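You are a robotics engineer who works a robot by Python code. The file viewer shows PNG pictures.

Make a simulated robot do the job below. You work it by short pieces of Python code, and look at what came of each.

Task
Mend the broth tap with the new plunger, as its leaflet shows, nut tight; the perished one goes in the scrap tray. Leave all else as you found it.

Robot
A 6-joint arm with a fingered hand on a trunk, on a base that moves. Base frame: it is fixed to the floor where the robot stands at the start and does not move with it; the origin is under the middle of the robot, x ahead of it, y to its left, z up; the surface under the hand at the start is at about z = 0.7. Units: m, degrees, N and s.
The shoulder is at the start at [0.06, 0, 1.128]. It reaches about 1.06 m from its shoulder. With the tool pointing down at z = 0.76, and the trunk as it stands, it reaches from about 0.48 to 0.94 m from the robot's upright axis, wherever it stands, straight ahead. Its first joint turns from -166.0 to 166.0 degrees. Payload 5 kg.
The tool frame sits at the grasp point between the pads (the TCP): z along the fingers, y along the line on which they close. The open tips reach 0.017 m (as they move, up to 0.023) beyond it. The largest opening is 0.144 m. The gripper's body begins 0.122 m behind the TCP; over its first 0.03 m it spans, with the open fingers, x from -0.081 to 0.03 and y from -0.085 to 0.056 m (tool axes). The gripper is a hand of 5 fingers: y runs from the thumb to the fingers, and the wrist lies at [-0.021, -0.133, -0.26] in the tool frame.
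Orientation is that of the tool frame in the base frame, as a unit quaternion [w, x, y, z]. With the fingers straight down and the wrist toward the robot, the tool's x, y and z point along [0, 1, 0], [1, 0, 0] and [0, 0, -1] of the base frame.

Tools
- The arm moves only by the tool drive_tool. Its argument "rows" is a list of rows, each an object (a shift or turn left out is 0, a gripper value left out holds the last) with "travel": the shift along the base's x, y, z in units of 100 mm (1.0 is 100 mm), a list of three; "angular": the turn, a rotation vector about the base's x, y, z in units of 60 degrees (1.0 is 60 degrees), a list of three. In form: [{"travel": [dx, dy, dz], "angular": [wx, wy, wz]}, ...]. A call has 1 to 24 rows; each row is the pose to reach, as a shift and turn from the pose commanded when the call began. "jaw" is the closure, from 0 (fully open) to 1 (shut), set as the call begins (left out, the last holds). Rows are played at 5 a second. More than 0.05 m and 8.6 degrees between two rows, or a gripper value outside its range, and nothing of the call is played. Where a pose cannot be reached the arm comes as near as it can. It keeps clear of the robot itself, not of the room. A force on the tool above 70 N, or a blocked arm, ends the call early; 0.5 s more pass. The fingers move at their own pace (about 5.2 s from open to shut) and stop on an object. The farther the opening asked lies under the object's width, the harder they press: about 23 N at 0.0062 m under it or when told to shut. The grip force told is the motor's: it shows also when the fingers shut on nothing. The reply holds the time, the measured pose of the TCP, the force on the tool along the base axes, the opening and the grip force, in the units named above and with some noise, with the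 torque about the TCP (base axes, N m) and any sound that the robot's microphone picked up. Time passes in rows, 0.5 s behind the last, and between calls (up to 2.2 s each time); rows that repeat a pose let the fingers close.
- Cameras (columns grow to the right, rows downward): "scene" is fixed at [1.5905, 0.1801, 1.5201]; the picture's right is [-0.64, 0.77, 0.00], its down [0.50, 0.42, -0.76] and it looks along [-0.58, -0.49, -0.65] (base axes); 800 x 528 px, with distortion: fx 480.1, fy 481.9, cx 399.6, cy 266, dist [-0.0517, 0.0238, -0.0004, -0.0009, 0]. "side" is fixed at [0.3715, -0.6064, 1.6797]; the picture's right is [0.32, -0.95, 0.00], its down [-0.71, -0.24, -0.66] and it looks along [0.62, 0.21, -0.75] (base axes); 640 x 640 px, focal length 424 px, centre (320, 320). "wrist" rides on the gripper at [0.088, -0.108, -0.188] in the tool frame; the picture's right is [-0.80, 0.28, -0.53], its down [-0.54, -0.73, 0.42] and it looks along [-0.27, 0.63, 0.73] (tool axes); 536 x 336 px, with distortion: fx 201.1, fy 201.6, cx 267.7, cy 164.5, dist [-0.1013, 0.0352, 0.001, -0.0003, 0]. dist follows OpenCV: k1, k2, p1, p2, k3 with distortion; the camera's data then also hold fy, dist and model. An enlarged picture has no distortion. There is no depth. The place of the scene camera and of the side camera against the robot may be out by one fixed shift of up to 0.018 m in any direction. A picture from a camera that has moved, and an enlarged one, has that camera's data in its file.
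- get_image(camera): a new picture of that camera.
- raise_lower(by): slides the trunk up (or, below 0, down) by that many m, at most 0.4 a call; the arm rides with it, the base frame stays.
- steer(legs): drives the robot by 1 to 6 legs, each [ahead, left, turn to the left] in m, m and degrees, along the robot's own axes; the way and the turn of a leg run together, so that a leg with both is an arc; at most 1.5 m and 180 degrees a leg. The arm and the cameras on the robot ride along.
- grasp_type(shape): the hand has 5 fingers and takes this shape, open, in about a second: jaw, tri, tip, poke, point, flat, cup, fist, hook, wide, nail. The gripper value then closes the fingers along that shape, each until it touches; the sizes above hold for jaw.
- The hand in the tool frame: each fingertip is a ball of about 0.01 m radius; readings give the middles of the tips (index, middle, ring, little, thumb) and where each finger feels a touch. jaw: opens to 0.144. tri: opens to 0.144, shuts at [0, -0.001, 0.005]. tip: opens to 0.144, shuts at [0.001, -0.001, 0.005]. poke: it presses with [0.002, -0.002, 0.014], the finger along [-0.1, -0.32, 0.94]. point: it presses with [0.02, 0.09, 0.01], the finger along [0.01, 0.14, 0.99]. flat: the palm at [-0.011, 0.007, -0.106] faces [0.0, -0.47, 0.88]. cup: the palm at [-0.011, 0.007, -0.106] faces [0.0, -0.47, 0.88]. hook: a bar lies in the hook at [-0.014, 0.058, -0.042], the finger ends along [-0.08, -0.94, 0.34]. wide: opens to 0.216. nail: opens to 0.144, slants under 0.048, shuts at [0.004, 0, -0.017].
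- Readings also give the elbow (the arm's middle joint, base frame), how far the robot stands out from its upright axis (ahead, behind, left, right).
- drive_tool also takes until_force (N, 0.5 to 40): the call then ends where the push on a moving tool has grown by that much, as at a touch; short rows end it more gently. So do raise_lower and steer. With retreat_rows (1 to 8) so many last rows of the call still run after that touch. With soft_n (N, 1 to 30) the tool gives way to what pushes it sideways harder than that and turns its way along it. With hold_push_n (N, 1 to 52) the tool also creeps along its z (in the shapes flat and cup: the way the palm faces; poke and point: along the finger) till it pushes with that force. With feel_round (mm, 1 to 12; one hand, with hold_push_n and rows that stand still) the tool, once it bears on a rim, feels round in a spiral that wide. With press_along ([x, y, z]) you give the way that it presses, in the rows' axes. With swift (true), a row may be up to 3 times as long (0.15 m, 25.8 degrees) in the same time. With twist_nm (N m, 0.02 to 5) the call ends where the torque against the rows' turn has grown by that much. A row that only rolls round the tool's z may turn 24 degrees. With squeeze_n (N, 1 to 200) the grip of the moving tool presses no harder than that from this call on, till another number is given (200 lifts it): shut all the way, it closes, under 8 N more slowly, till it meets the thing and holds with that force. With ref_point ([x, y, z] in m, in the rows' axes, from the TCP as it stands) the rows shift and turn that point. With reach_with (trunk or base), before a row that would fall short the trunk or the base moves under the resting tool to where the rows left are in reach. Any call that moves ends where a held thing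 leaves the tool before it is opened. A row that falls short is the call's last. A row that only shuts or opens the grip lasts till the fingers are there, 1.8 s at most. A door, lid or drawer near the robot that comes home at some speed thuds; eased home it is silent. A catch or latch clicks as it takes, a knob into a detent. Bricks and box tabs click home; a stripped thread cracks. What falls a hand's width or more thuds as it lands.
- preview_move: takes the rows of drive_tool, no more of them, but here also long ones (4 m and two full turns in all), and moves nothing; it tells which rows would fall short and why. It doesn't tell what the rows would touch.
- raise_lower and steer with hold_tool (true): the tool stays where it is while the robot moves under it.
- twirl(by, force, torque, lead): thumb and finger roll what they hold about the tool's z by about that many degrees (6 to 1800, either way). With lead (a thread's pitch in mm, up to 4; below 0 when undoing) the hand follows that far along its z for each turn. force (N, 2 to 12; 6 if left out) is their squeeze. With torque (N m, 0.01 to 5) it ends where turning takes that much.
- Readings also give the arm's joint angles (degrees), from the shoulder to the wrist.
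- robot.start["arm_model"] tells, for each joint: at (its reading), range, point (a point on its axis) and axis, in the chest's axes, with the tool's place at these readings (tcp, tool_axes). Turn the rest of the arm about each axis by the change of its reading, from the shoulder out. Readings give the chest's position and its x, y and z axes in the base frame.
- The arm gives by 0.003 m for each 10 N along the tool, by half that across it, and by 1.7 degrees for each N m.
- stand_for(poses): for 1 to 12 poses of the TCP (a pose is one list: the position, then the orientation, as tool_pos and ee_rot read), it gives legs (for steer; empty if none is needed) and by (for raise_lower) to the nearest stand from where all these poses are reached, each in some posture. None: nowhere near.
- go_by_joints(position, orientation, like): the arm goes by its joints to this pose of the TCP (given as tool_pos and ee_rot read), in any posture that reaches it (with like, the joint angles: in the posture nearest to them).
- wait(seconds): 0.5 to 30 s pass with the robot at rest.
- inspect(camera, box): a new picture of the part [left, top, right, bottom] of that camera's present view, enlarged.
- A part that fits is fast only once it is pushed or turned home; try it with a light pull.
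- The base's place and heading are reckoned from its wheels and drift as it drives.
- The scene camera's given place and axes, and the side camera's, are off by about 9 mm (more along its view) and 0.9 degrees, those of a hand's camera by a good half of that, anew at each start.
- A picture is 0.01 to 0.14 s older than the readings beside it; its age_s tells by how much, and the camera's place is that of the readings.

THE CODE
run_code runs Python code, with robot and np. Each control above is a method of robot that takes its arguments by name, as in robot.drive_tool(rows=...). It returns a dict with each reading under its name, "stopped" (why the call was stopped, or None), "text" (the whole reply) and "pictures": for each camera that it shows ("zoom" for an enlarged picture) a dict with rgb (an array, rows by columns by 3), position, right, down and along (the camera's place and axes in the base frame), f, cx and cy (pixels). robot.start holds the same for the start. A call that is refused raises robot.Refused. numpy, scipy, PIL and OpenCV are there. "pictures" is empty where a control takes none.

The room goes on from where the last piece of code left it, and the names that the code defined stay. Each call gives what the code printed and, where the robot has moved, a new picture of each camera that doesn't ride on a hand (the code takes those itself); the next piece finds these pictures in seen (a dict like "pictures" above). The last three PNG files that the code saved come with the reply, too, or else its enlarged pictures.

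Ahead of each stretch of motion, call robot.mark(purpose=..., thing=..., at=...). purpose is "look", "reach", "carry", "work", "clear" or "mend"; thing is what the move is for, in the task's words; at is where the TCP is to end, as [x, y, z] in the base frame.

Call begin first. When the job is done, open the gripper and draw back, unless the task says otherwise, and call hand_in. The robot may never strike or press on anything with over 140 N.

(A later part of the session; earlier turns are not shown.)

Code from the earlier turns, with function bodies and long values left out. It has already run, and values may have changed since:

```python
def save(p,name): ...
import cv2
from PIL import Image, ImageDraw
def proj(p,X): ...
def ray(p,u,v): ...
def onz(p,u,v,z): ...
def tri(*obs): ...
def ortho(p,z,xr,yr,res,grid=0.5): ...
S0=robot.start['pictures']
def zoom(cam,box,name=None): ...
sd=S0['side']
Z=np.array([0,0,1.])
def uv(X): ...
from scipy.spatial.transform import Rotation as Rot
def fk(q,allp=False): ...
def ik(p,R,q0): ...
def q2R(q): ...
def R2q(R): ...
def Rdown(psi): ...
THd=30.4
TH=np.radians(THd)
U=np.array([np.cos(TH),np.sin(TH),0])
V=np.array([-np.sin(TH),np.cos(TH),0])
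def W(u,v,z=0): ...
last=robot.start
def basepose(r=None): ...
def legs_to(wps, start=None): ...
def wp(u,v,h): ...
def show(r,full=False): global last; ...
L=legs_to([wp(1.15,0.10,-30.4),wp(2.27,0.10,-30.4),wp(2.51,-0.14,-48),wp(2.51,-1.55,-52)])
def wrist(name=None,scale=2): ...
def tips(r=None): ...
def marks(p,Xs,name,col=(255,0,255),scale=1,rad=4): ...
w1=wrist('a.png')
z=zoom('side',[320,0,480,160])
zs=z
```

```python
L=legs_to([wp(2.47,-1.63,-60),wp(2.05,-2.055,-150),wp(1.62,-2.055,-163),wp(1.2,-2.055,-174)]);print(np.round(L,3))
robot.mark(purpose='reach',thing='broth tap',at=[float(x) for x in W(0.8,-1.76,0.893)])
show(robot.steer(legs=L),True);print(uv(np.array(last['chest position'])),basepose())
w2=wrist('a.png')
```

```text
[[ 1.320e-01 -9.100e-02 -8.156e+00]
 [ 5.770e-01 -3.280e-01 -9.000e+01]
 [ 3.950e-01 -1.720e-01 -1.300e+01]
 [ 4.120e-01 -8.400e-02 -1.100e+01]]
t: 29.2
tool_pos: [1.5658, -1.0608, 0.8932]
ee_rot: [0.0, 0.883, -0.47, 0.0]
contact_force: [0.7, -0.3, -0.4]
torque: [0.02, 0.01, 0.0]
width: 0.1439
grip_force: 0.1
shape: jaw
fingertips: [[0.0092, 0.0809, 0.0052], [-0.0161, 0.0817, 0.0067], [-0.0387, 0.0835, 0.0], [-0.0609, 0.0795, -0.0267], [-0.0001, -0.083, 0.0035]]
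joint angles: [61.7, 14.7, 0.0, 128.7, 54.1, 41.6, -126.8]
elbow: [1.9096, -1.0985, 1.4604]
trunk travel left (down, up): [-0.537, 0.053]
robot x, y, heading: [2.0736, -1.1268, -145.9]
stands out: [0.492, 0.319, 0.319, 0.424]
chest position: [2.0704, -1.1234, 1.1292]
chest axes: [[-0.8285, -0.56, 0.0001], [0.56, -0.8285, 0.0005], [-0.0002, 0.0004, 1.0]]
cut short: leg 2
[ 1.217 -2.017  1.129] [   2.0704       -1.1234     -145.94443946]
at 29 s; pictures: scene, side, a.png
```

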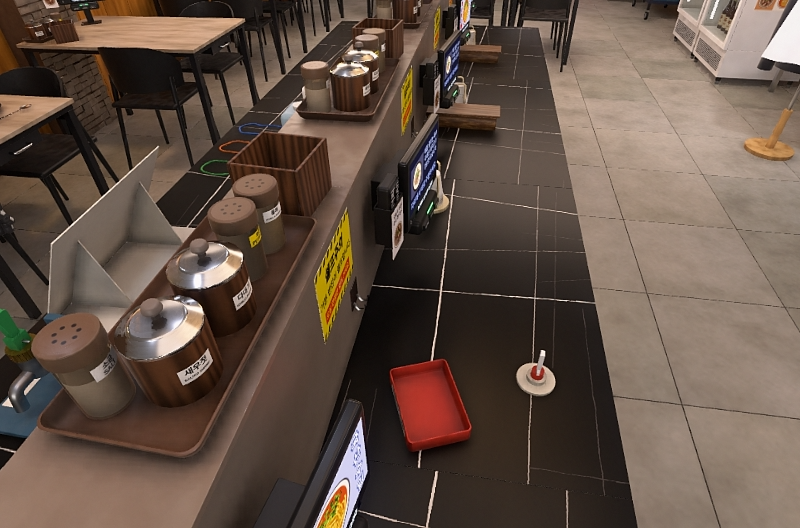

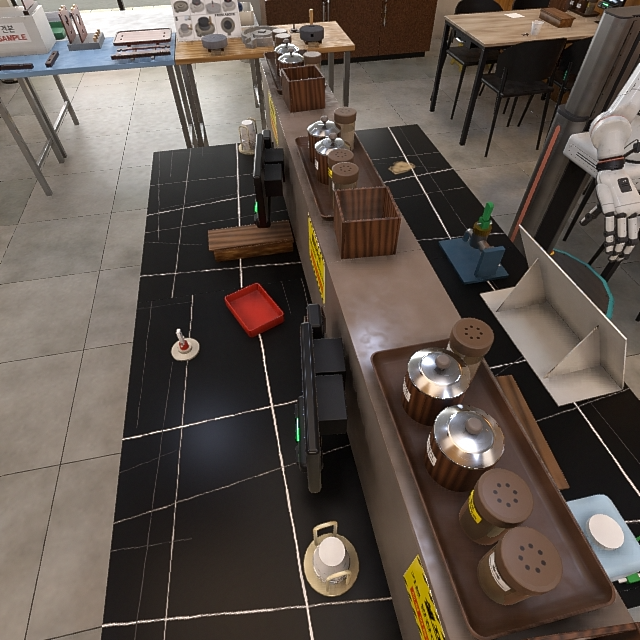

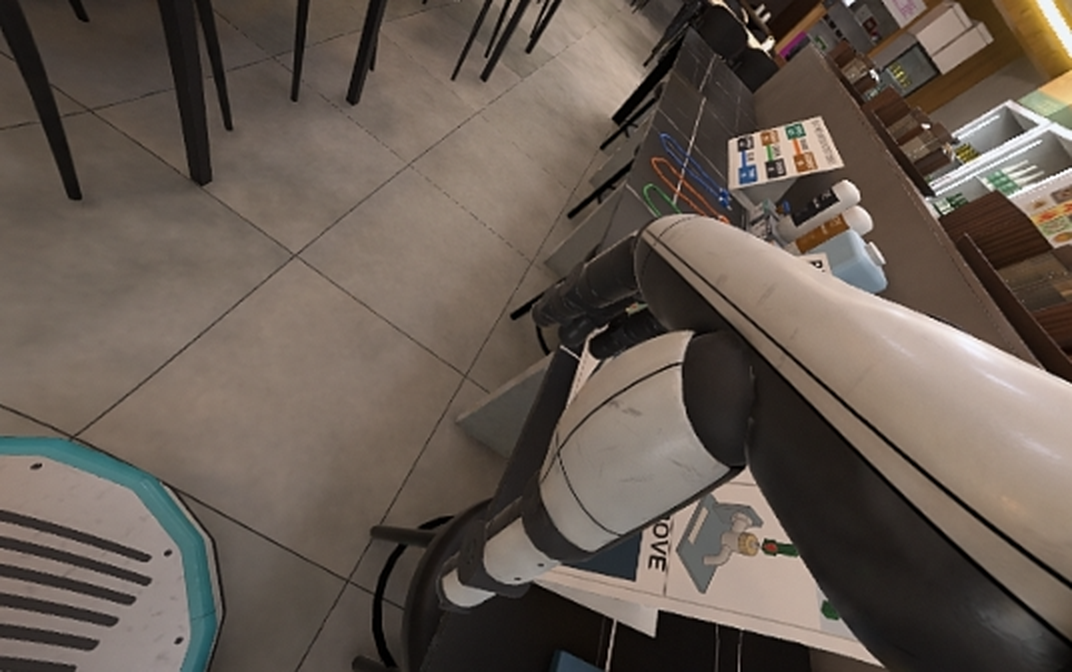

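```python
R0=q2R(robot.start['ee_rot']);p0=np.array(robot.start['tool_pos']);w0=S0['wrist']
CAMP=R0.T@(w0['position']-p0);CAMR=R0.T@np.stack([w0['right'],w0['down'],w0['along']],1);print(CAMP,CAMR)
def vcam(p,R):
    c=dict(w0);M=R@CAMR;c.update(position=p+R@CAMP,right=M[:,0],down=M[:,1],along=M[:,2]);return c
def Ruv(psi,tilt=0,tdir=None):
    # yaw psi of tool y in counter frame; fingers lean by tilt toward bearing tdir
    R=Rdown(psi+THd);a=np.radians((psi if tdir is None else tdir)+THd);d=np.array([np.cos(a),np.sin(a),0])
    return Rot.from_rotvec(np.cross(-Z,d)*np.radians(tilt)).as_matrix()@R
def toChest(p,R,r=None,dz=0):
    r=r or last;C=np.array(r['chest axes']).T
    return C.T@(p-np.array(r['chest position'])-dz*Z),C.T@R
z=zoom('side',[480,130,640,290]);marks(z,tips(),'b.png')
print(uv(np.array(last['tool_pos'])))
print('board corner',uv(onz(w2,655/2,636/2,0.695)),uv(onz(w2,535/2,580/2,0.695)),'tap base',uv(onz(w2,558/2,650/2,0.705)))
board=[W(u,v,zz) for u in (0.43,0.65,0.86) for v,zz in ((-1.61,0.70),(-1.56,0.82),(-1.50,0.95))]
tap=[W(1.0,-1.45,zz) for zz in (0.7,0.8,0.86,0.93)]
ims=[]
for (u,v,zz,psi,tilt,td) in [(0.85,-1.72,0.93,90,20,90),(0.88,-1.70,0.93,90,35,100),(0.85,-1.68,0.93,70,35,100),(0.9,-1.66,0.93,100,45,110)]:
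    c=vcam(W(u,v,zz),Ruv(psi,tilt,td));c['rgb']=w1['rgb'];marks(c,board+tap,'t.png');ims.append(np.array(Image.open('t.png')));print(uv(c['position']),ik(*toChest(W(u,v,zz),Ruv(psi,tilt,td)),last['joint angles']))
Image.fromarray(np.vstack([np.hstack(ims[:2]),np.hstack(ims[2:])])).save('a.png')
import os;os.remove('t.png')
```

```text
[ 0.08806395 -0.10843605 -0.18662919] [[-0.79564447 -0.54339817 -0.26773544]
 [ 0.28495553 -0.72569817  0.62626456]
 [-0.5345234   0.4220058   0.73230858]]
[ 0.814 -1.707  0.893]
board corner [ 0.846 -1.387  0.695] [ 0.852 -1.557  0.695] tap base [ 0.898 -1.516  0.705]
[ 0.762 -1.886  1.068] (array([ 20.54141039,   6.38790269,   0.        , 146.60431127,
       109.07801761, -62.54914027, -15.88508549]), 1.695182338515642e-08)
[ 0.808 -1.898  1.03 ] (array([ 16.46609482,  19.49827542,   0.        , 147.        ,
       108.61804748, -83.66330974,  13.03368054]), 0.13520821664105587)
[ 0.747 -1.848  1.054] (array([ 18.7785724 ,  19.98705255,   0.        , 141.87602377,
       113.84225455, -80.82152803,  21.46030713]), 1.409112379294566e-15)
[ 0.868 -1.881  0.997] (array([  65.97794443,    8.82015094,    0.        ,  147.        ,
        164.        ,   40.2517867 , -172.        ]), 0.6326646132267837)
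at 29 s; pictures: b.png, a.png
```

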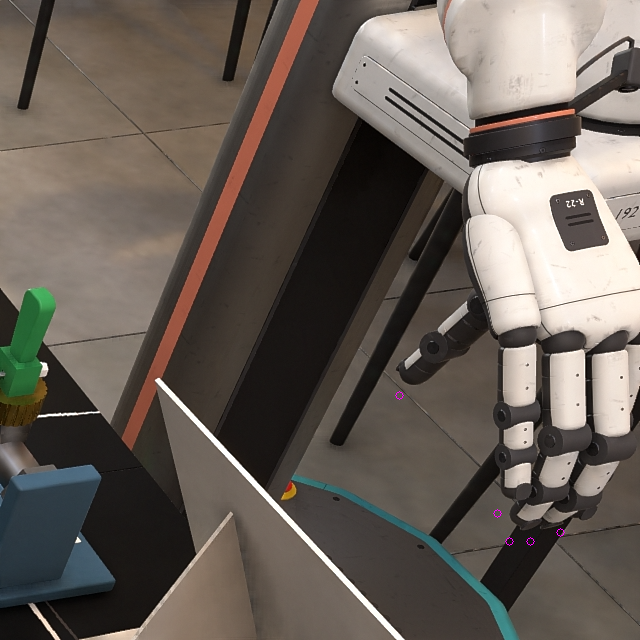

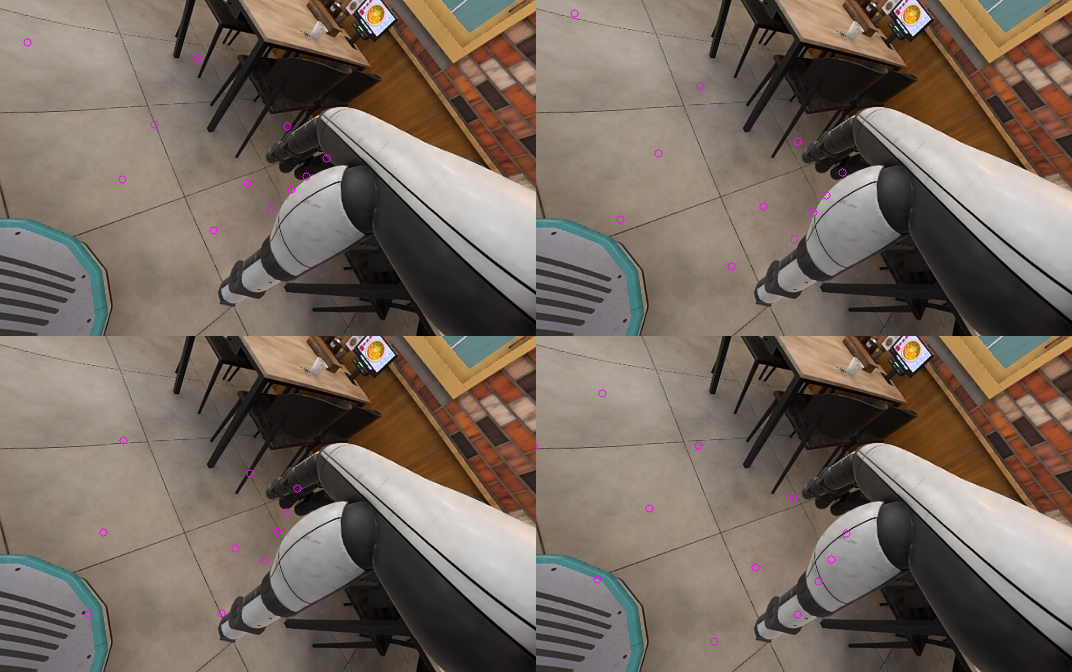

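```python
from scipy.spatial.transform import Slerp
def cur(r=None):
    r=r or last;return np.array(r['tool_pos']),q2R(r['ee_rot'])
def interp(start,wps,dp=0.04,da=7.5):
    out=[];p,R=start
    for w in wps:
        pn,Rn=w[0],w[1];d=w[2] if len(w)>2 else dp
        rv=Rot.from_matrix(Rn@R.T).as_rotvec()
        n=max(1,int(np.ceil(max(np.linalg.norm(pn-p)/d,np.degrees(np.linalg.norm(rv))/da)-1e-6)))
        for i in range(1,n+1):
            s=i/n;out.append((p+(pn-p)*s,Rot.from_rotvec(rv*s).as_matrix()@R))
        p,R=pn,Rn
    return out
def torows(start,poses):
    rows=[];prev=np.zeros(3)
    for p,R in poses:
        rv=Rot.from_matrix(R@start[1].T).as_rotvec();n=np.linalg.norm(rv)
        if n>1e-6:
            alt=rv*(n-2*np.pi)/n
            if np.linalg.norm(alt-prev)<np.linalg.norm(rv-prev): rv=alt
        prev=rv
        rows.append({'travel':[float(x) for x in (p-start[0])*10],'angular':[float(x) for x in np.degrees(rv)/60]})
    return rows
def simq(poses,q=None,r=None,dz=0,verbose=True):
    q=np.array(last['joint angles'] if q is None else q);Q=[];E=[]
    for p,R in poses:
        q,e=ik(*toChest(p,R,r,dz),q);Q.append(q);E.append(e)
        if verbose: print(uv(p),np.round(q),round(e,3))
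    return np.array(Q),np.array(E)
for tilt in (0,15):
    ps=interp(cur(),[(W(0.88,-1.64,0.97),Ruv(62,tilt,100))]);simq(ps);print(robot.preview_move(rows=torows(cur(),ps))['text'])
```

```text
[ 0.818 -1.703  0.898] [  62.   13.    0.  131.   59.   37. -123.] 0.0
[ 0.822 -1.699  0.902] [  61.   10.    0.  133.   64.   32. -119.] 0.0
[ 0.825 -1.695  0.907] [  61.    8.    0.  135.   69.   27. -114.] 0.0
[ 0.829 -1.691  0.911] [  59.    6.    0.  137.   73.   21. -109.] 0.0
[ 0.833 -1.688  0.916] [  58.    4.    0.  138.   76.   15. -102.] 0.0
[ 0.837 -1.684  0.92 ] [ 57.   3.   0. 140.  77.   9. -92.] 0.0
[ 0.841 -1.68   0.925] [ 55.   1.   0. 140.  60.   4. -65.] 0.0
[ 0.845 -1.676  0.929] [  53.    0.    0.  140.  131.   -4. -125.] 0.0
[ 0.849 -1.672  0.934] [  51.   -0.    0.  140.  117.  -10. -101.] 0.0
[ 0.853 -1.668  0.938] [ 49.  -0.   0. 140. 118. -17. -92.] 0.0
[ 0.857 -1.664  0.943] [ 47.  -0.   0. 139. 121. -24. -85.] 0.0
[ 0.861 -1.66   0.947] [ 46.   0.   0. 137. 125. -30. -78.] 0.0
[ 0.864 -1.656  0.952] [ 44.   1.   0. 135. 130. -37. -73.] 0.0
[ 0.868 -1.652  0.956] [ 43.   2.   0. 133. 134. -43. -67.] 0.0
[ 0.872 -1.648  0.961] [ 43.   3.   0. 131. 139. -49. -62.] 0.0
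[ 0.876 -1.644  0.965] [ 42.   5.   0. 128. 143. -55. -57.] 0.0
[ 0.88 -1.64  0.97] [ 42.   7.   0. 126. 148. -61. -51.] 0.0
would fall short: row 8, 9, 10, 11, 12, 13, 14, 15, 16 (row 8: the arm can't take that pose from this posture; short by 0.006 m and 6.0 degrees; another posture of the arm reaches the last pose; with reach_with the robot looks for a place from which the rows are in reach)
fingertips at the last pose, as now bent (base frame): [[1.577, -0.889, 0.965], [1.602, -0.887, 0.964], [1.625, -0.885, 0.97], [1.647, -0.887, 0.996], [1.593, -1.053, 0.967]]
[ 0.818 -1.703  0.898] [  62.   13.    0.  132.   62.   37. -126.] 0.0
[ 0.822 -1.699  0.902] [  62.   10.    0.  135.   70.   33. -126.] 0.0
[ 0.825 -1.695  0.907] [  62.    8.    0.  138.   79.   28. -126.] 0.0
[ 0.829 -1.691  0.911] [  61.    5.    0.  140.   91.   23. -129.] 0.0
[ 0.833 -1.688  0.916] [  59.    3.    0.  142.  105.   19. -134.] 0.0
[ 0.837 -1.684  0.92 ] [  58.    2.    0.  144.  125.   15. -144.] 0.0
[ 0.841 -1.68   0.925] [  56.   -0.    0.  146.  154.   12. -164.] 0.0
[ 0.845 -1.676  0.929] [  56.   -1.    0.  146.  164.   12. -169.] 0.045
[ 0.849 -1.672  0.934] [  58.   -2.    0.  147.  164.   11. -164.] 0.109
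[ 0.853 -1.668  0.938] [  59.   -3.    0.  147.  164.   10. -159.] 0.173
[ 0.857 -1.664  0.943] [  60.   -4.    0.  146.  164.    7. -152.] 0.237
[ 0.861 -1.66   0.947] [  61.   -5.    0.  145.  164.    3. -145.] 0.298
[ 0.864 -1.656  0.952] [ 40.  -1.   0. 144.  99. -39. -36.] 0.0
[ 0.868 -1.652  0.956] [ 38.   0.   0. 142. 107. -45. -33.] 0.0
[ 0.872 -1.648  0.961] [ 37.   2.   0. 140. 115. -51. -30.] 0.0
[ 0.876 -1.644  0.965] [ 36.   3.   0. 138. 122. -57. -27.] 0.0
[ 0.88 -1.64  0.97] [ 35.   5.   0. 135. 128. -62. -23.] 0.0
would fall short: row 8, 9, 10, 11, 12, 13, 14, 15, 16, 17 (row 8: joint 3, 4, 6 at its end (1 is at the shoulder); short by 0.005 m and 5.0 degrees; another posture of the arm reaches the last pose; with reach_with the robot looks for a place from which the rows are in reach)
fingertips at the last pose, as now bent (base frame): [[1.577, -0.89, 0.983], [1.602, -0.888, 0.979], [1.625, -0.886, 0.981], [1.652, -0.893, 1.002], [1.591, -1.051, 0.95]]
at 29 s; pictures: scene, side
```

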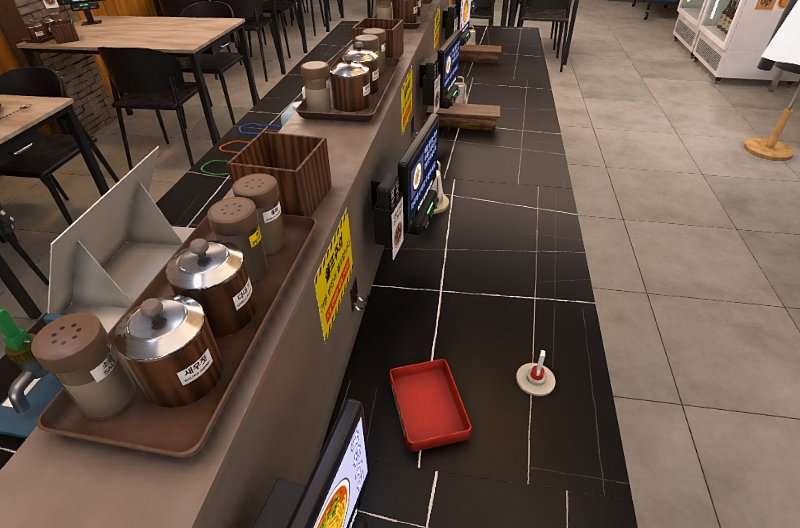

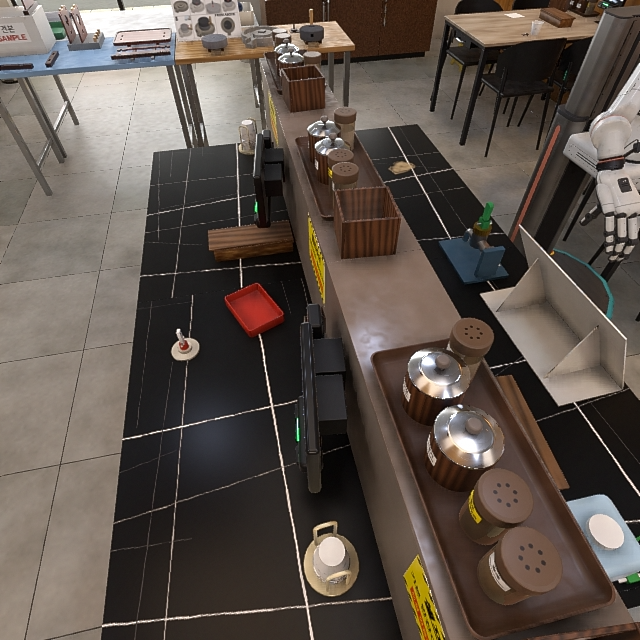

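```python
wps=[(W(0.83,-1.63,1.03),Ruv(135)),(W(0.89,-1.60,1.04),Ruv(82))]
ps=interp(cur(),wps);simq(ps);print(robot.preview_move(rows=torows(cur(),ps))['text'])
board=[W(u,v,zz) for u in (0.43,0.64,0.85) for v,zz in ((-1.58,0.70),(-1.52,0.82),(-1.46,0.95))]
tap=[W(0.995,-1.425,zz) for zz in (0.7,0.8,0.86,0.93)]
c=vcam(*wps[-1]);c['rgb']=w1['rgb'];marks(c,board+tap,'a.png')
```

```text
[ 0.816 -1.696  0.913] [  62.   12.    0.  130.   55.   38. -119.] 0.0
[ 0.818 -1.685  0.932] [  62.    8.    0.  130.   54.   35. -110.] 0.0
[ 0.821 -1.674  0.952] [ 62.   5.   0. 130.  51.  32. -99.] 0.0
[ 0.823 -1.663  0.971] [ 61.   2.   0. 130.  46.  28. -86.] 0.0
[ 0.825 -1.652  0.991] [ 61.   0.   0. 130.  38.  25. -70.] 0.0
[ 0.828 -1.641  1.01 ] [ 60.  -2.   0. 129.  26.  24. -51.] 0.0
[ 0.83 -1.63  1.03] [ 59.  -3.   0. 127.  11.  24. -30.] 0.0
[ 0.837 -1.626  1.031] [ 58.  -4.   0. 128.  -2.  23. -12.] 0.0
[ 0.845 -1.622  1.032] [ 57.  -5.   0. 128. -15.  23.   7.] 0.0
[ 0.852 -1.619  1.034] [ 55.  -5.   0. 129. -28.  25.  24.] 0.0
[ 0.86  -1.615  1.035] [ 54.  -5.   0. 128. -38.  29.  38.] 0.0
[ 0.867 -1.611  1.036] [ 53.  -5.   0. 128. -45.  33.  48.] 0.0
[ 0.875 -1.608  1.038] [ 52.  -5.   0. 127. -51.  38.  56.] 0.0
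[ 0.882 -1.604  1.039] [ 51.  -4.   0. 126. -54.  43.  63.] 0.0
[ 0.89 -1.6   1.04] [ 51.  -3.   0. 125. -57.  49.  68.] 0.0
every row is in reach
fingertips at the last pose, as now bent (base frame): [[1.538, -0.859, 1.035], [1.561, -0.849, 1.034], [1.582, -0.839, 1.04], [1.603, -0.833, 1.066], [1.609, -1.007, 1.037]]
at 29 s; pictures: scene, side, a.png
```

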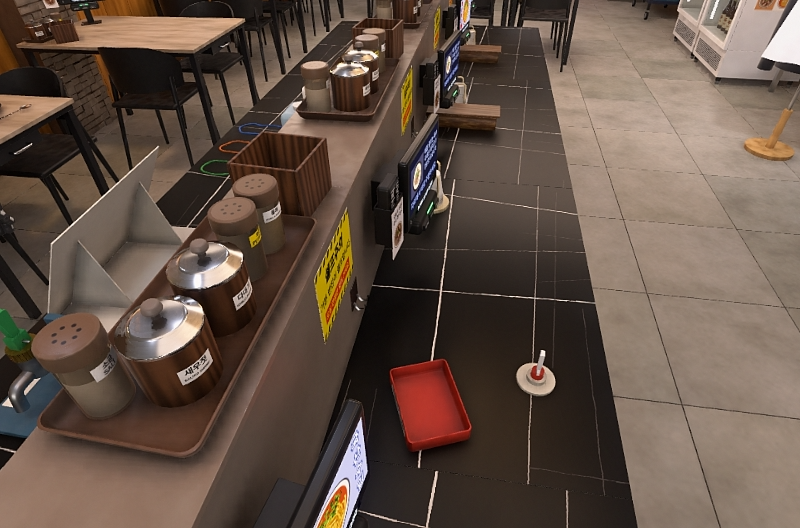

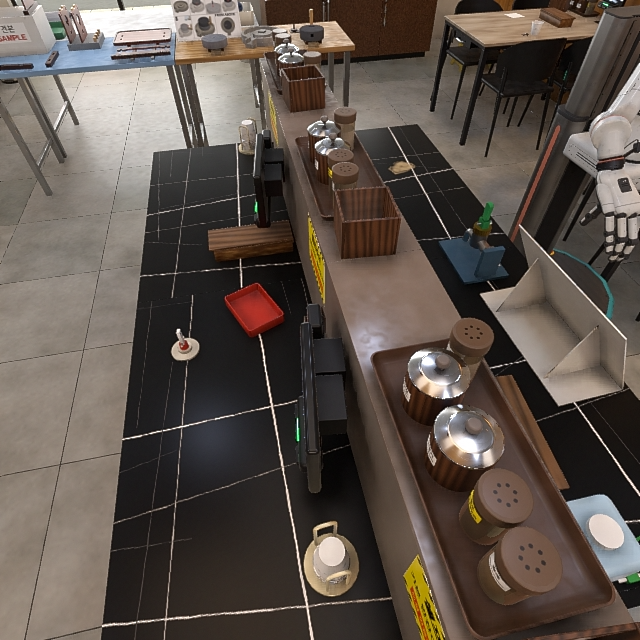

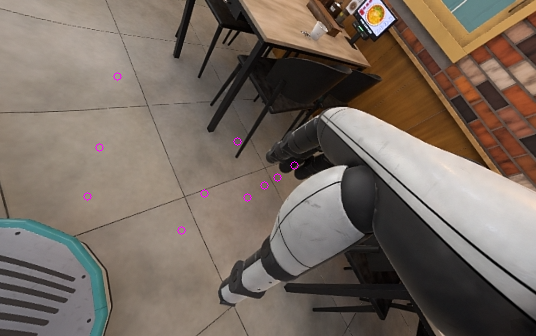

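```python
CMD=cur()
def drive(poses,**kw):
    global CMD
    r=None
    while poses:
        part,poses=poses[:24],poses[24:]
        r=robot.drive_tool(rows=torows(CMD,part),**kw);show(r)
        m=cur(r);ep=np.linalg.norm(m[0]-part[-1][0]);ea=np.degrees(Rot.from_matrix(m[1]@part[-1][1].T).magnitude())
        if r['stopped'] or 'hold_push_n' in kw or 'soft_n' in kw or ep>0.008 or ea>3:
            CMD=m;print('  cmd reset; stopped:',r['stopped'],'err',round(ep,4),round(ea,2),'uv',uv(m[0]));break
        CMD=part[-1];print('  err',np.round((m[0]-CMD[0])*1000,1),round(ea,2),'uv',uv(m[0]))
    return r
def go(wps,dp=0.04,da=7.5,hold=0,**kw):
    ps=interp(CMD,wps,dp,da);return drive(ps+[ps[-1]]*hold,**kw)
def mark(purpose,thing,p): robot.mark(purpose=purpose,thing=thing,at=[float(x) for x in p])
mark('look','leaflet',wps[-1][0])
go(wps)
w3=wrist('a.png')
zl=zoom('wrist',[40,60,320,240],'b.png');print(zl['rgb'].shape,zl['f'])
```

```text
t: 32.8 | tool_pos: [1.5756, -0.9299, 1.0411] | contact_force: [0.4, 0.0, -0.1] | torque: [0.03, -0.01, -0.01] | width: 0.1439 | grip_force: 0.1 | joint angles: [50.7, -3.0, 0.0, 124.6, -56.7, 49.1, 67.2] | joints allow a turn about the tool's z of: [180.0, -20.0]
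  err [-1.7 -0.2  1.1] 0.24 uv [ 0.888 -1.599  1.041]
(332, 536, 3) 345.8
at 33 s; pictures: scene, side, a.png, b.png
```

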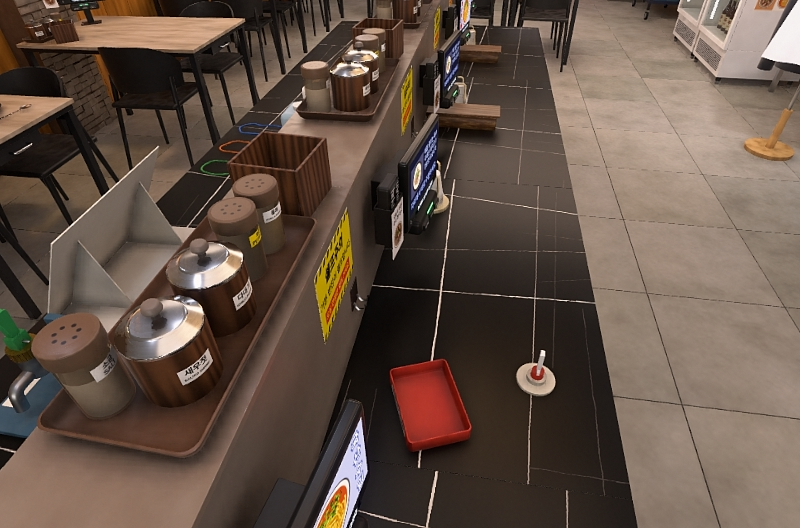

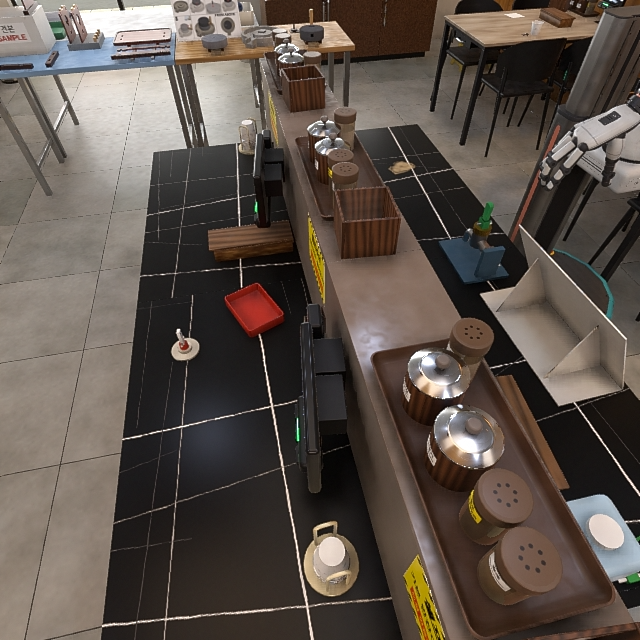

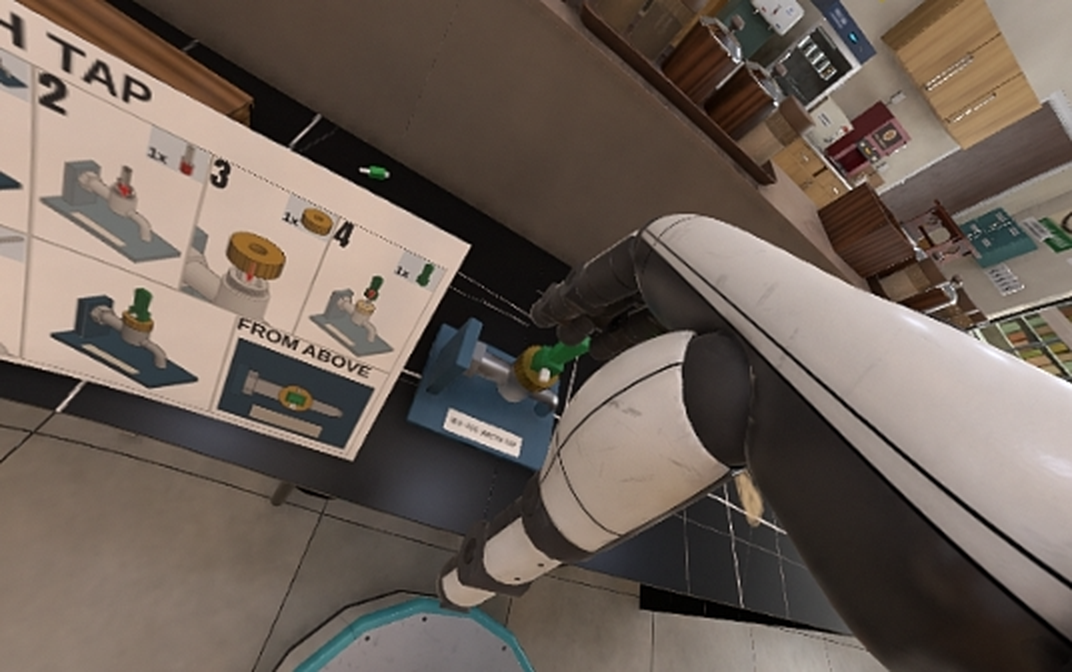

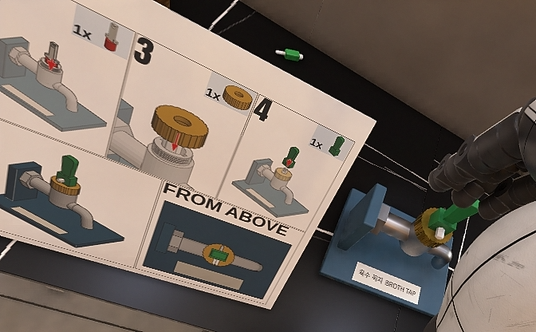

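```python
def zc(cam,cx,cy,w=None):
    Wd,Hd={'wrist':(536,336),'side':(640,640),'scene':(800,528)}[cam]
    w=w or Wd/6;h=w*Hd/Wd
    l=int(round(np.clip(cx-w/2,0,Wd-w)));t=int(round(np.clip(cy-h/2,0,Hd-h)))
    return zoom(cam,[l,t,l+int(round(w)),t+int(round(h))])
def sheet(ps,name,cols=2,scale=1):
    ims=[p['rgb'] if isinstance(p,dict) else p for p in ps];h=max(i.shape[0] for i in ims);w=max(i.shape[1] for i in ims)
    rows=-(-len(ims)//cols);out=np.zeros((rows*h,cols*w,3),np.uint8)
    for k,i in enumerate(ims): out[k//cols*h:k//cols*h+i.shape[0],k%cols*w:k%cols*w+i.shape[1]]=i
    if scale!=1: out=cv2.resize(out,None,fx=scale,fy=scale,interpolation=cv2.INTER_CUBIC)
    Image.fromarray(out).save(name)
sheet([zc('wrist',58,100,100),zc('wrist',125,135,100),zc('wrist',182,155,100),zc('wrist',62,168,100),zc('wrist',148,198,100),zc('wrist',20,120,130)],'a.png')
zt3=zc('wrist',265,184);sheet([zt3],'b.png',1,2)
sheet([zc('wrist',20,45),zc('wrist',90,78),zc('wrist',187,86),zc('wrist',210,135)],'c.png')
```

```text
at 33 s; pictures: a.png, b.png, c.png
```

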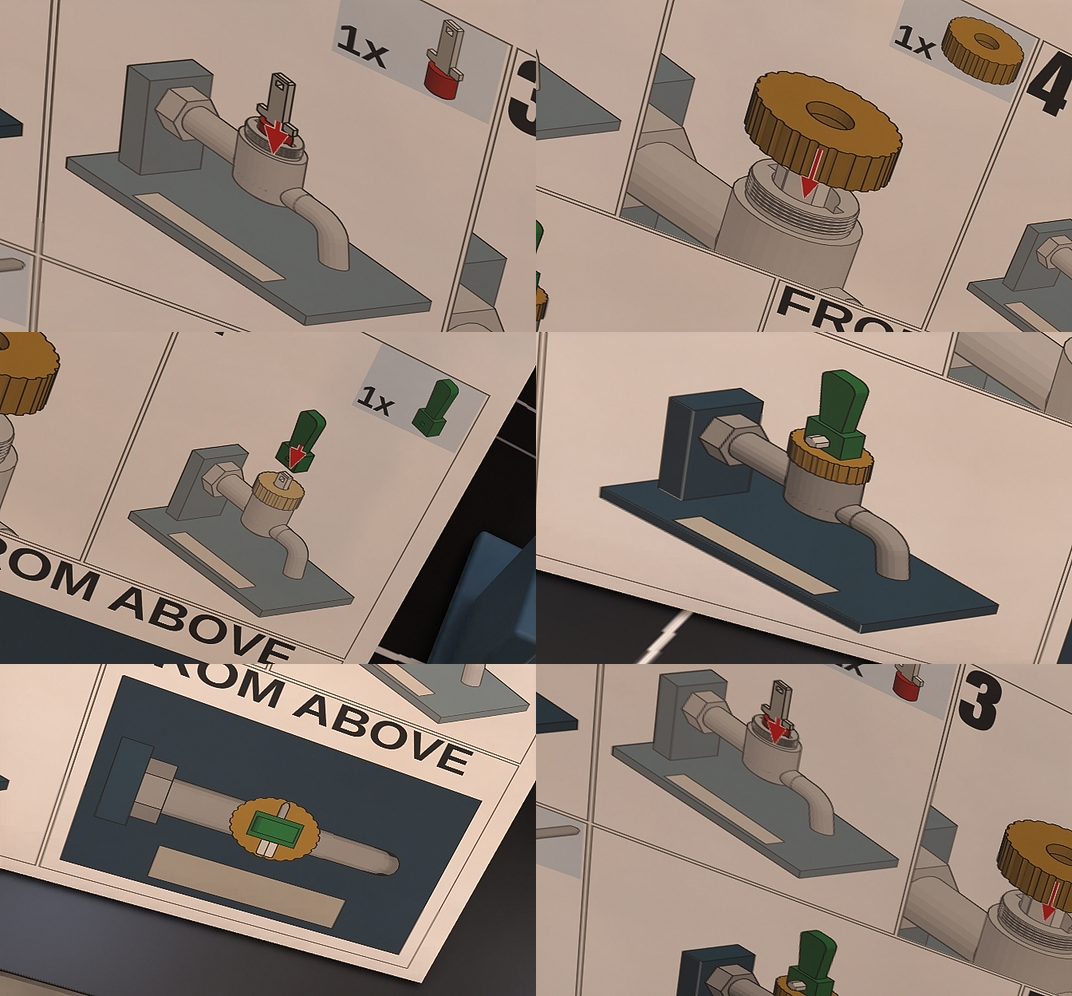

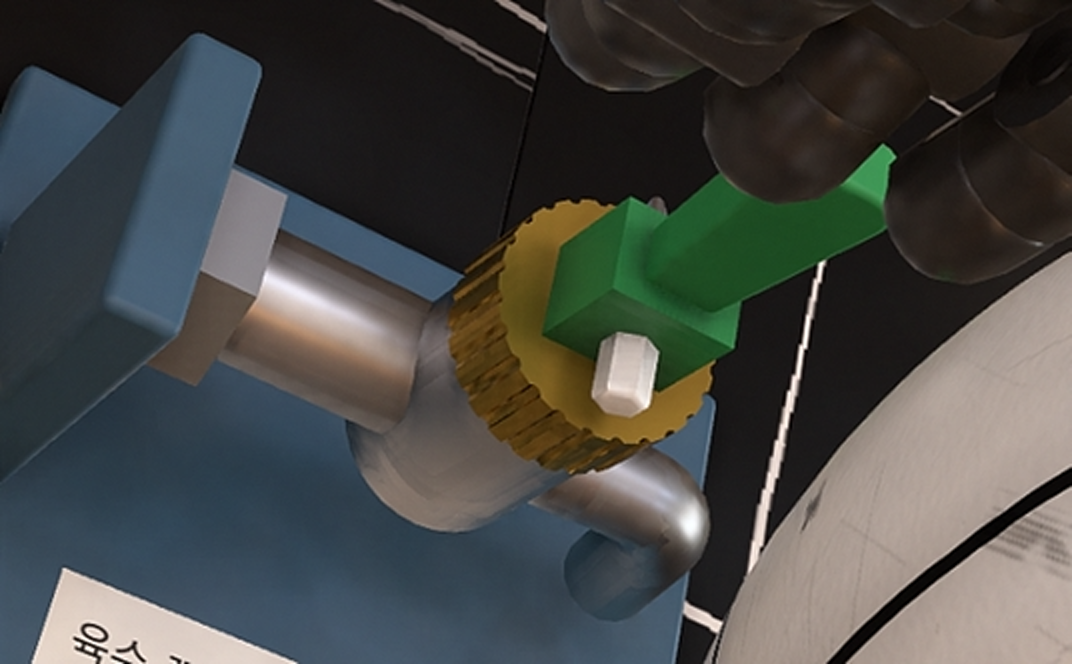

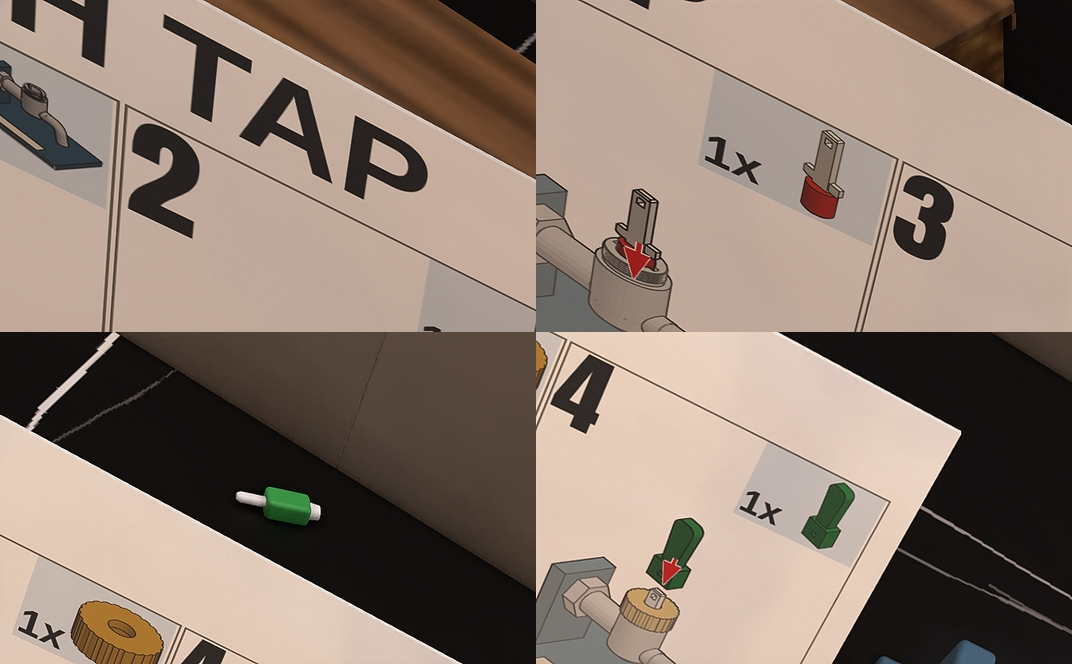

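```python
import time
SN={}
def mosaic(key,box=(0,0,400,336),F=1200.):
    # undistorted pinhole mosaic of the wrist view
    tiles=[]
    xs=np.linspace(box[0],box[2]-89,max(1,int(np.ceil((box[2]-box[0]-89)/78))+1));ys=np.linspace(box[1],box[3]-56,max(1,int(np.ceil((box[3]-box[1]-56)/48))+1))
    for y in ys:
        for x in xs: tiles.append(zoom('wrist',[x,y,x+89,y+56]))
    x0=min(-t['cx']/t['f'] for t in tiles);x1=max((t['rgb'].shape[1]-t['cx'])/t['f'] for t in tiles)
    y0=min(-t['cy']/t['f'] for t in tiles);y1=max((t['rgb'].shape[0]-t['cy'])/t['f'] for t in tiles)
    cx=float(np.round(-x0*F));cy=float(np.round(-y0*F));out=np.zeros((int((y1-y0)*F),int((x1-x0)*F),3),np.uint8)
    for t in tiles:
        s=F/t['f'];M=np.array([[s,0,cx-s*t['cx']],[0,s,cy-s*t['cy']]])
        im=cv2.warpAffine(t['rgb'],M,out.shape[1::-1],flags=cv2.INTER_CUBIC);m0=np.zeros(t['rgb'].shape[:2],np.uint8);m0[2:-2,2:-2]=1
        m=cv2.warpAffine(m0,M,out.shape[1::-1],flags=cv2.INTER_NEAREST)>0;out[m]=im[m]
    c={k:np.mean([t[k] for t in tiles],0) for k in ('position','right','down','along')}
    c.update(f=F,cx=cx,cy=cy,rgb=out,tool=cur(),spread=np.std([t['position'] for t in tiles],0),ft=np.array(last['fingertips']))
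    SN[key]=c;return c
t=time.time();m=mosaic('A',(100,90,330,260));print(time.time()-t,m['rgb'].shape,m['spread'],m['cx'],m['cy']);save(m,'a.png')
p,R=m['tool'];print(R.T@(m['position']-p),R.T@np.stack([m['right'],m['down'],m['along']],1))
```

```text
9.289575338363647 (1085, 1464, 3) [2.22044605e-16 2.22044605e-16 2.22044605e-16] 1072.0 477.0
[ 0.08764493 -0.10910912 -0.18680518] [[-0.7958818  -0.54340169 -0.26701686]
 [ 0.28412688 -0.72475921  0.62777868]
 [-0.5346393   0.42372255  0.73113521]]
at 33 s; pictures: a.png
```

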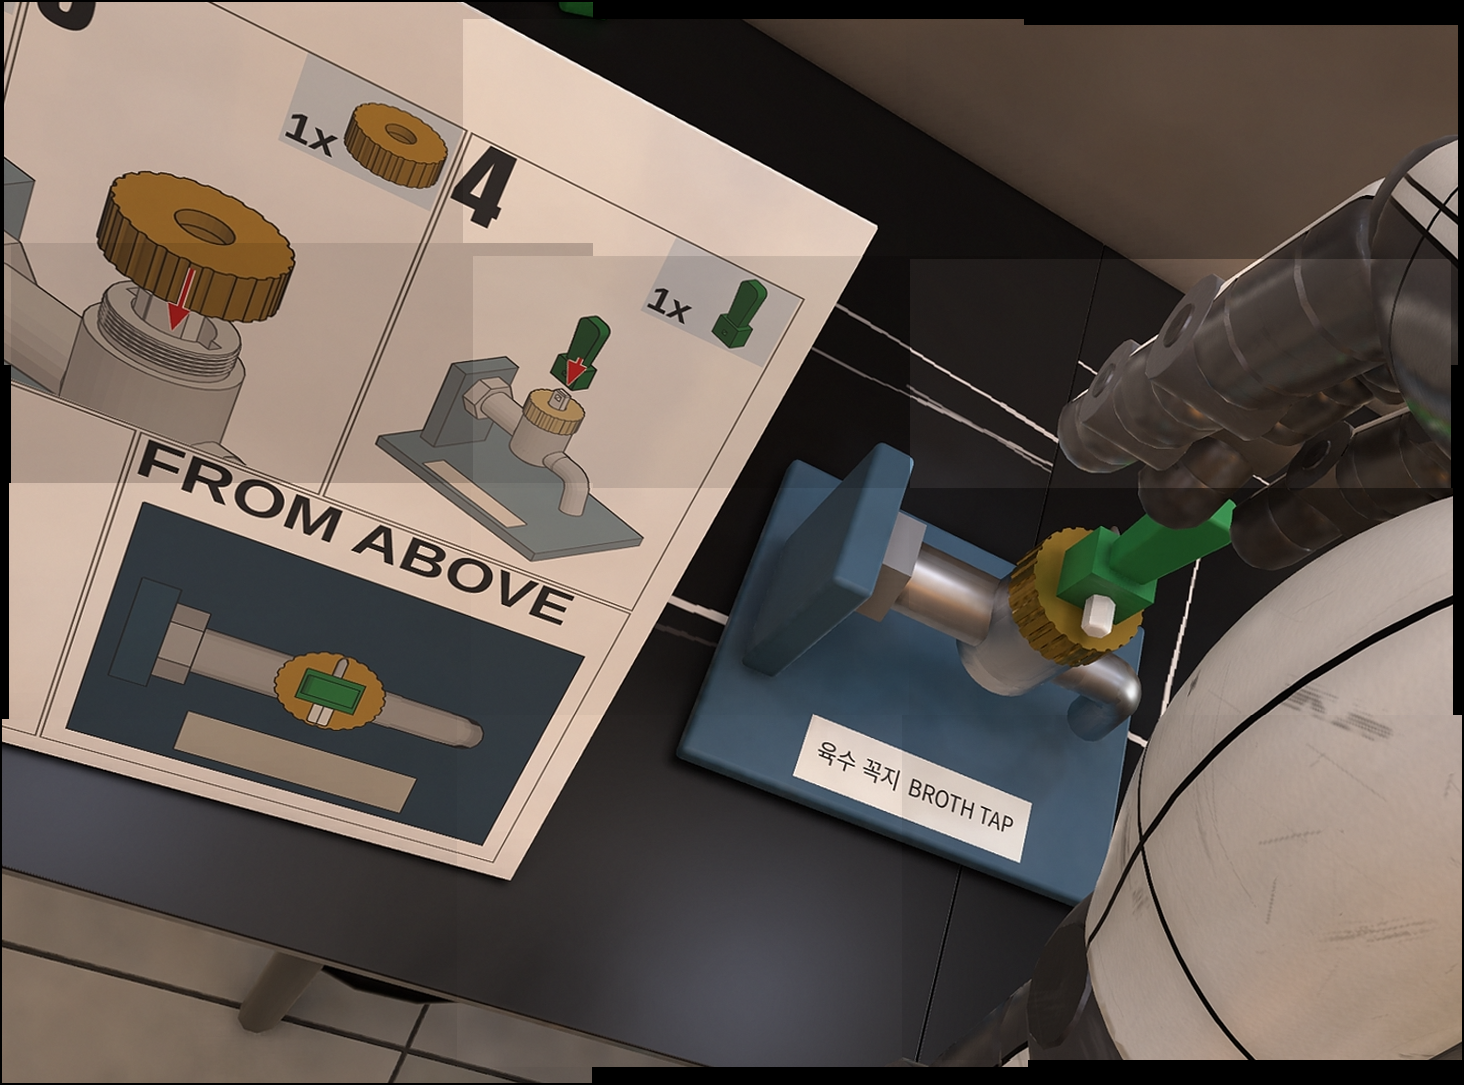

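```python
A=SN['A']
mA2=mosaic('A2',(0,0,300,260))
for zz in (0.705,0.712):
    lab=[onz(A,*a,zz) for a in [(813,715),(1032,803),(1020,862),(793,774)]];print([uv(x) for x in lab], np.degrees(np.arctan2(*(lab[1]-lab[0])[[1,0]]))-THd)
print('pin end',uv(onz(zt3,622/2,392/2,0.857)),'block top',uv(onz(zt3,631/2,198/2,0.87)),uv(onz(zt3,615/2,285/2,0.87)))
print(uv(onz(A,0,868,0.695)),uv(onz(A,700,1058,0.695)),uv(onz(A,760,30,0.695)),uv(onz(A,1180,292,0.695)))
print(w0['position'][2],w1['position'][2],w2['position'][2])
for dz in (0,-0.12,-0.22):
    print('trunk',dz)
    for nm,(u,v,zz),psis in [('pin',(0.995,-1.445,0.85),[0]),('nut',(0.995,-1.425,0.84),[30,60,90,120,150,180,210]),('rest',(1.28,-1.42,0.70),[0,30,60,90,120,150])]:
        q=np.array([60,30,0,90,-50,80,100.])
        for psi in psis:
            q,e=ik(*toChest(W(u,v,zz),Ruv(psi),dz=dz),q);print('  ',nm,psi,np.round(q),round(e,3))
```

```text
[array([ 0.932, -1.477,  0.705]), array([ 1.054, -1.477,  0.705]), array([ 1.054, -1.507,  0.705]), array([ 0.931, -1.507,  0.705])] 0.2947981462389322
[array([ 0.93 , -1.48 ,  0.712]), array([ 1.05 , -1.48 ,  0.712]), array([ 1.05 , -1.509,  0.712]), array([ 0.93 , -1.509,  0.712])] 0.29479814623902456
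pin end [ 0.988 -1.461  0.857] block top [ 0.975 -1.426  0.87 ] [ 0.975 -1.447  0.87 ]
[ 0.689 -1.628  0.695] [ 0.934 -1.625  0.695] [ 0.766 -1.074  0.695] [ 1.094 -1.076  0.695]
1.0801 1.0805 1.0805
trunk 0
   pin 0 [ 66.  47.   0.  82. -59.  87. 109.] 0.0
   nut 30 [ 66.  42.   0.  95. -65.  63. 104.] 0.0
   nut 60 [ 70.  34.   0. 108. -76.  37. 101.] 0.0
   nut 90 [ 77.  31.   0. 114. -96.  12. 104.] 0.0
   nut 120 [ 85.  32.   0. 111. -92. -14.  82.] 0.0
   nut 150 [  90.   38.    0.  101. -108.  -40.   84.] 0.0
   nut 180 [  91.   47.    0.   85. -116.  -66.   82.] 0.0
   nut 210 [  89.   57.    0.   66. -119.  -92.   79.] 0.0
   rest 0 [ 93.  58.   0.  88. -68.  57. 118.] 0.0
   rest 30 [ 96.  53.   0. 102. -93.  36. 126.] 0.0
   rest 60 [ 103.   50.    0.  109. -142.   21.  150.] 0.0
   rest 90 [ 105.   50.    0.  105. -164.    8.  150.] 0.175
   rest 120 [116.  54.   0.  98. -88. -33.  60.] 0.0
   rest 150 [ 118.   61.    0.   82. -111.  -55.   69.] 0.0
trunk -0.12
   pin 0 [ 66.  38.   0.  80. -63. 100.  97.] 0.0
   nut 30 [ 66.  31.   0.  93. -63.  74.  90.] 0.0
   nut 60 [ 70.  22.   0. 106. -62.  46.  78.] 0.0
   nut 90 [ 77.  18.   0. 112. -41.  20.  44.] 0.0
   nut 120 [ 85.  20.   0. 110.  34.  23. -61.] 0.0
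   nut 150 [  90.   27.    0.   99.   35.   49. -102.] 0.0
   nut 180 [  91.   37.    0.   83.   20.   77. -129.] 0.0
   nut 210 [  89.   48.    0.   64.    0.  105. -156.] 0.0
   rest 0 [ 93.  44.   0.  93. -65.  64. 107.] 0.0
   rest 30 [ 96.  37.   0. 107. -77.  39. 105.] 0.0
   rest 60 [ 103.   33.    0.  114. -104.   15.  114.] 0.0
   rest 90 [111.  34.   0. 112. -75. -12.  67.] 0.0
   rest 120 [ 116.   39.    0.  103. -104.  -36.   80.] 0.0
   rest 150 [ 118.   47.    0.   87. -115.  -62.   79.] 0.0
trunk -0.22
   pin 0 [ 66.  33.   0.  73. -70. 114.  84.] 0.0
   nut 30 [ 66.  24.   0.  87. -64.  85.  77.] 0.0
   nut 60 [ 70.  15.   0. 101. -56.  57.  62.] 0.0
   nut 90 [ 77.  10.   0. 107. -30.  34.  24.] 0.0
   nut 120 [ 85.  12.   0. 104.  16.  36. -48.] 0.0
   nut 150 [ 90.  20.   0.  94.  24.  60. -94.] 0.0
   nut 180 [  91.   31.    0.   77.   13.   88. -125.] 0.0
   nut 210 [  89.   44.    0.   57.   -7.  118. -156.] 0.0
   rest 0 [ 93.  34.   0.  93. -63.  72.  96.] 0.0
   rest 30 [ 96.  26.   0. 107. -66.  45.  87.] 0.0
   rest 60 [103.  21.   0. 114. -58.  18.  65.] 0.0
   rest 90 [ 111.   22.    0.  112. -128.  -16.  123.] 0.0
   rest 120 [ 116.   29.    0.  103. -116.  -43.   98.] 0.0
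   rest 150 [ 118.   38.    0.   87. -117.  -70.   90.] 0.0
at 33 s; pictures: 075_zoom.png, 076_zoom.png, 077_zoom.png
```

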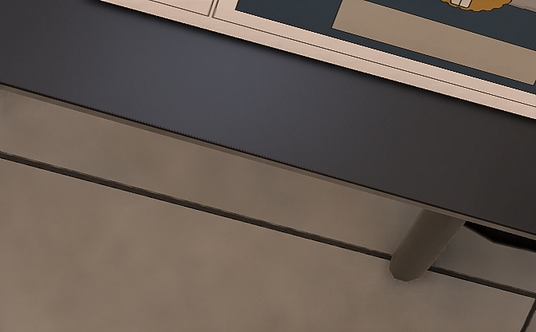

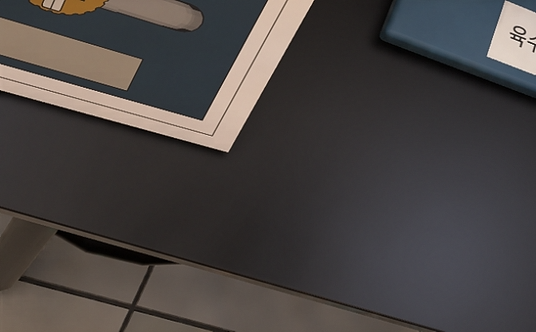

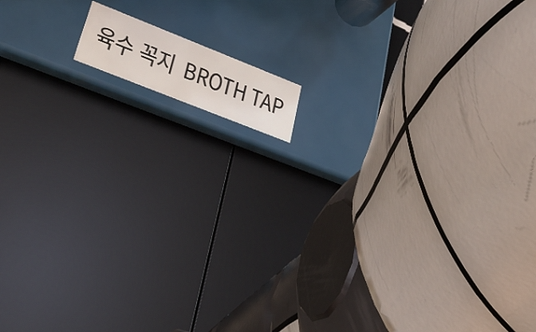

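```python
def J(w): return float(np.clip(1-w/0.144,0,1))
tgt=(W(0.99,-1.47,1.06),Ruv(0.3))
ps=interp(CMD,[tgt],da=4.2)
print(robot.preview_move(rows=torows(CMD,ps))['text'])
mark('reach','pin',W(0.99,-1.453,0.84))
show(robot.grasp_type(shape='nail'),True)
r=drive(ps,jaw=J(0.024));print(r['fingertips'])
wrist('a.png')
B=mosaic('B',(140,120,330,290));save(B,'b.png')
c=proj(sd,W(1.0,-1.49,1.07));zB=zc('side',*c,130);marks(zB,tips(),'c.png')
```

```text
every row is in reach
fingertips at the last pose, as now bent (base frame): [[1.663, -0.719, 1.055], [1.677, -0.739, 1.054], [1.689, -0.759, 1.06], [1.698, -0.779, 1.087], [1.527, -0.81, 1.057]]
t: 33.7
tool_pos: [1.5758, -0.9301, 1.0411]
ee_rot: [0.001, -0.196, 0.981, -0.001]
contact_force: [0.7, 0.0, 0.3]
torque: [0.01, -0.05, -0.02]
width: 0.1423
grip_force: 0.0
shape: nail
fingertips: [[0.0012, 0.0794, 0.0039], [-0.0126, -0.0042, -0.0633], [-0.0365, -0.0112, -0.0733], [-0.0511, -0.0128, -0.0802], [-0.0001, -0.083, 0.0035]]
joint angles: [50.6, -3.0, 0.0, 124.5, -56.8, 49.2, 67.0]
elbow: [2.0009, -1.1516, 1.484]
trunk travel left (down, up): [-0.537, 0.053]
robot x, y, heading: [2.0736, -1.1268, -145.9]
stands out: [0.432, 0.319, 0.319, 0.53]
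chest position: [2.0702, -1.1235, 1.1292]
chest axes: [[-0.8285, -0.56, -0.0002], [0.56, -0.8285, 0.0004], [-0.0004, 0.0003, 1.0]]
t: 38.8 | tool_pos: [1.5987, -0.7667, 1.0592] | contact_force: [0.3, -0.6, 0.9] | torque: [-0.03, 0.01, -0.04] | width: 0.0239 | grip_force: 0.0 | joint angles: [63.9, 29.0, 0.0, 80.0, -67.5, 110.7, 88.4] | joints allow a turn about the tool's z of: [50.0, -90.0]
  err [ 0.9  0.2 -0.8] 0.34 uv [ 0.991 -1.47   1.059]
[[0.0051, 0.0218, -0.0163], [-0.0124, -0.0051, -0.0669], [-0.0358, -0.0103, -0.0777], [-0.0506, -0.0122, -0.0886], [0.0025, -0.0233, -0.0175]]
at 39 s; pictures: scene, side, a.png, b.png, c.png
```

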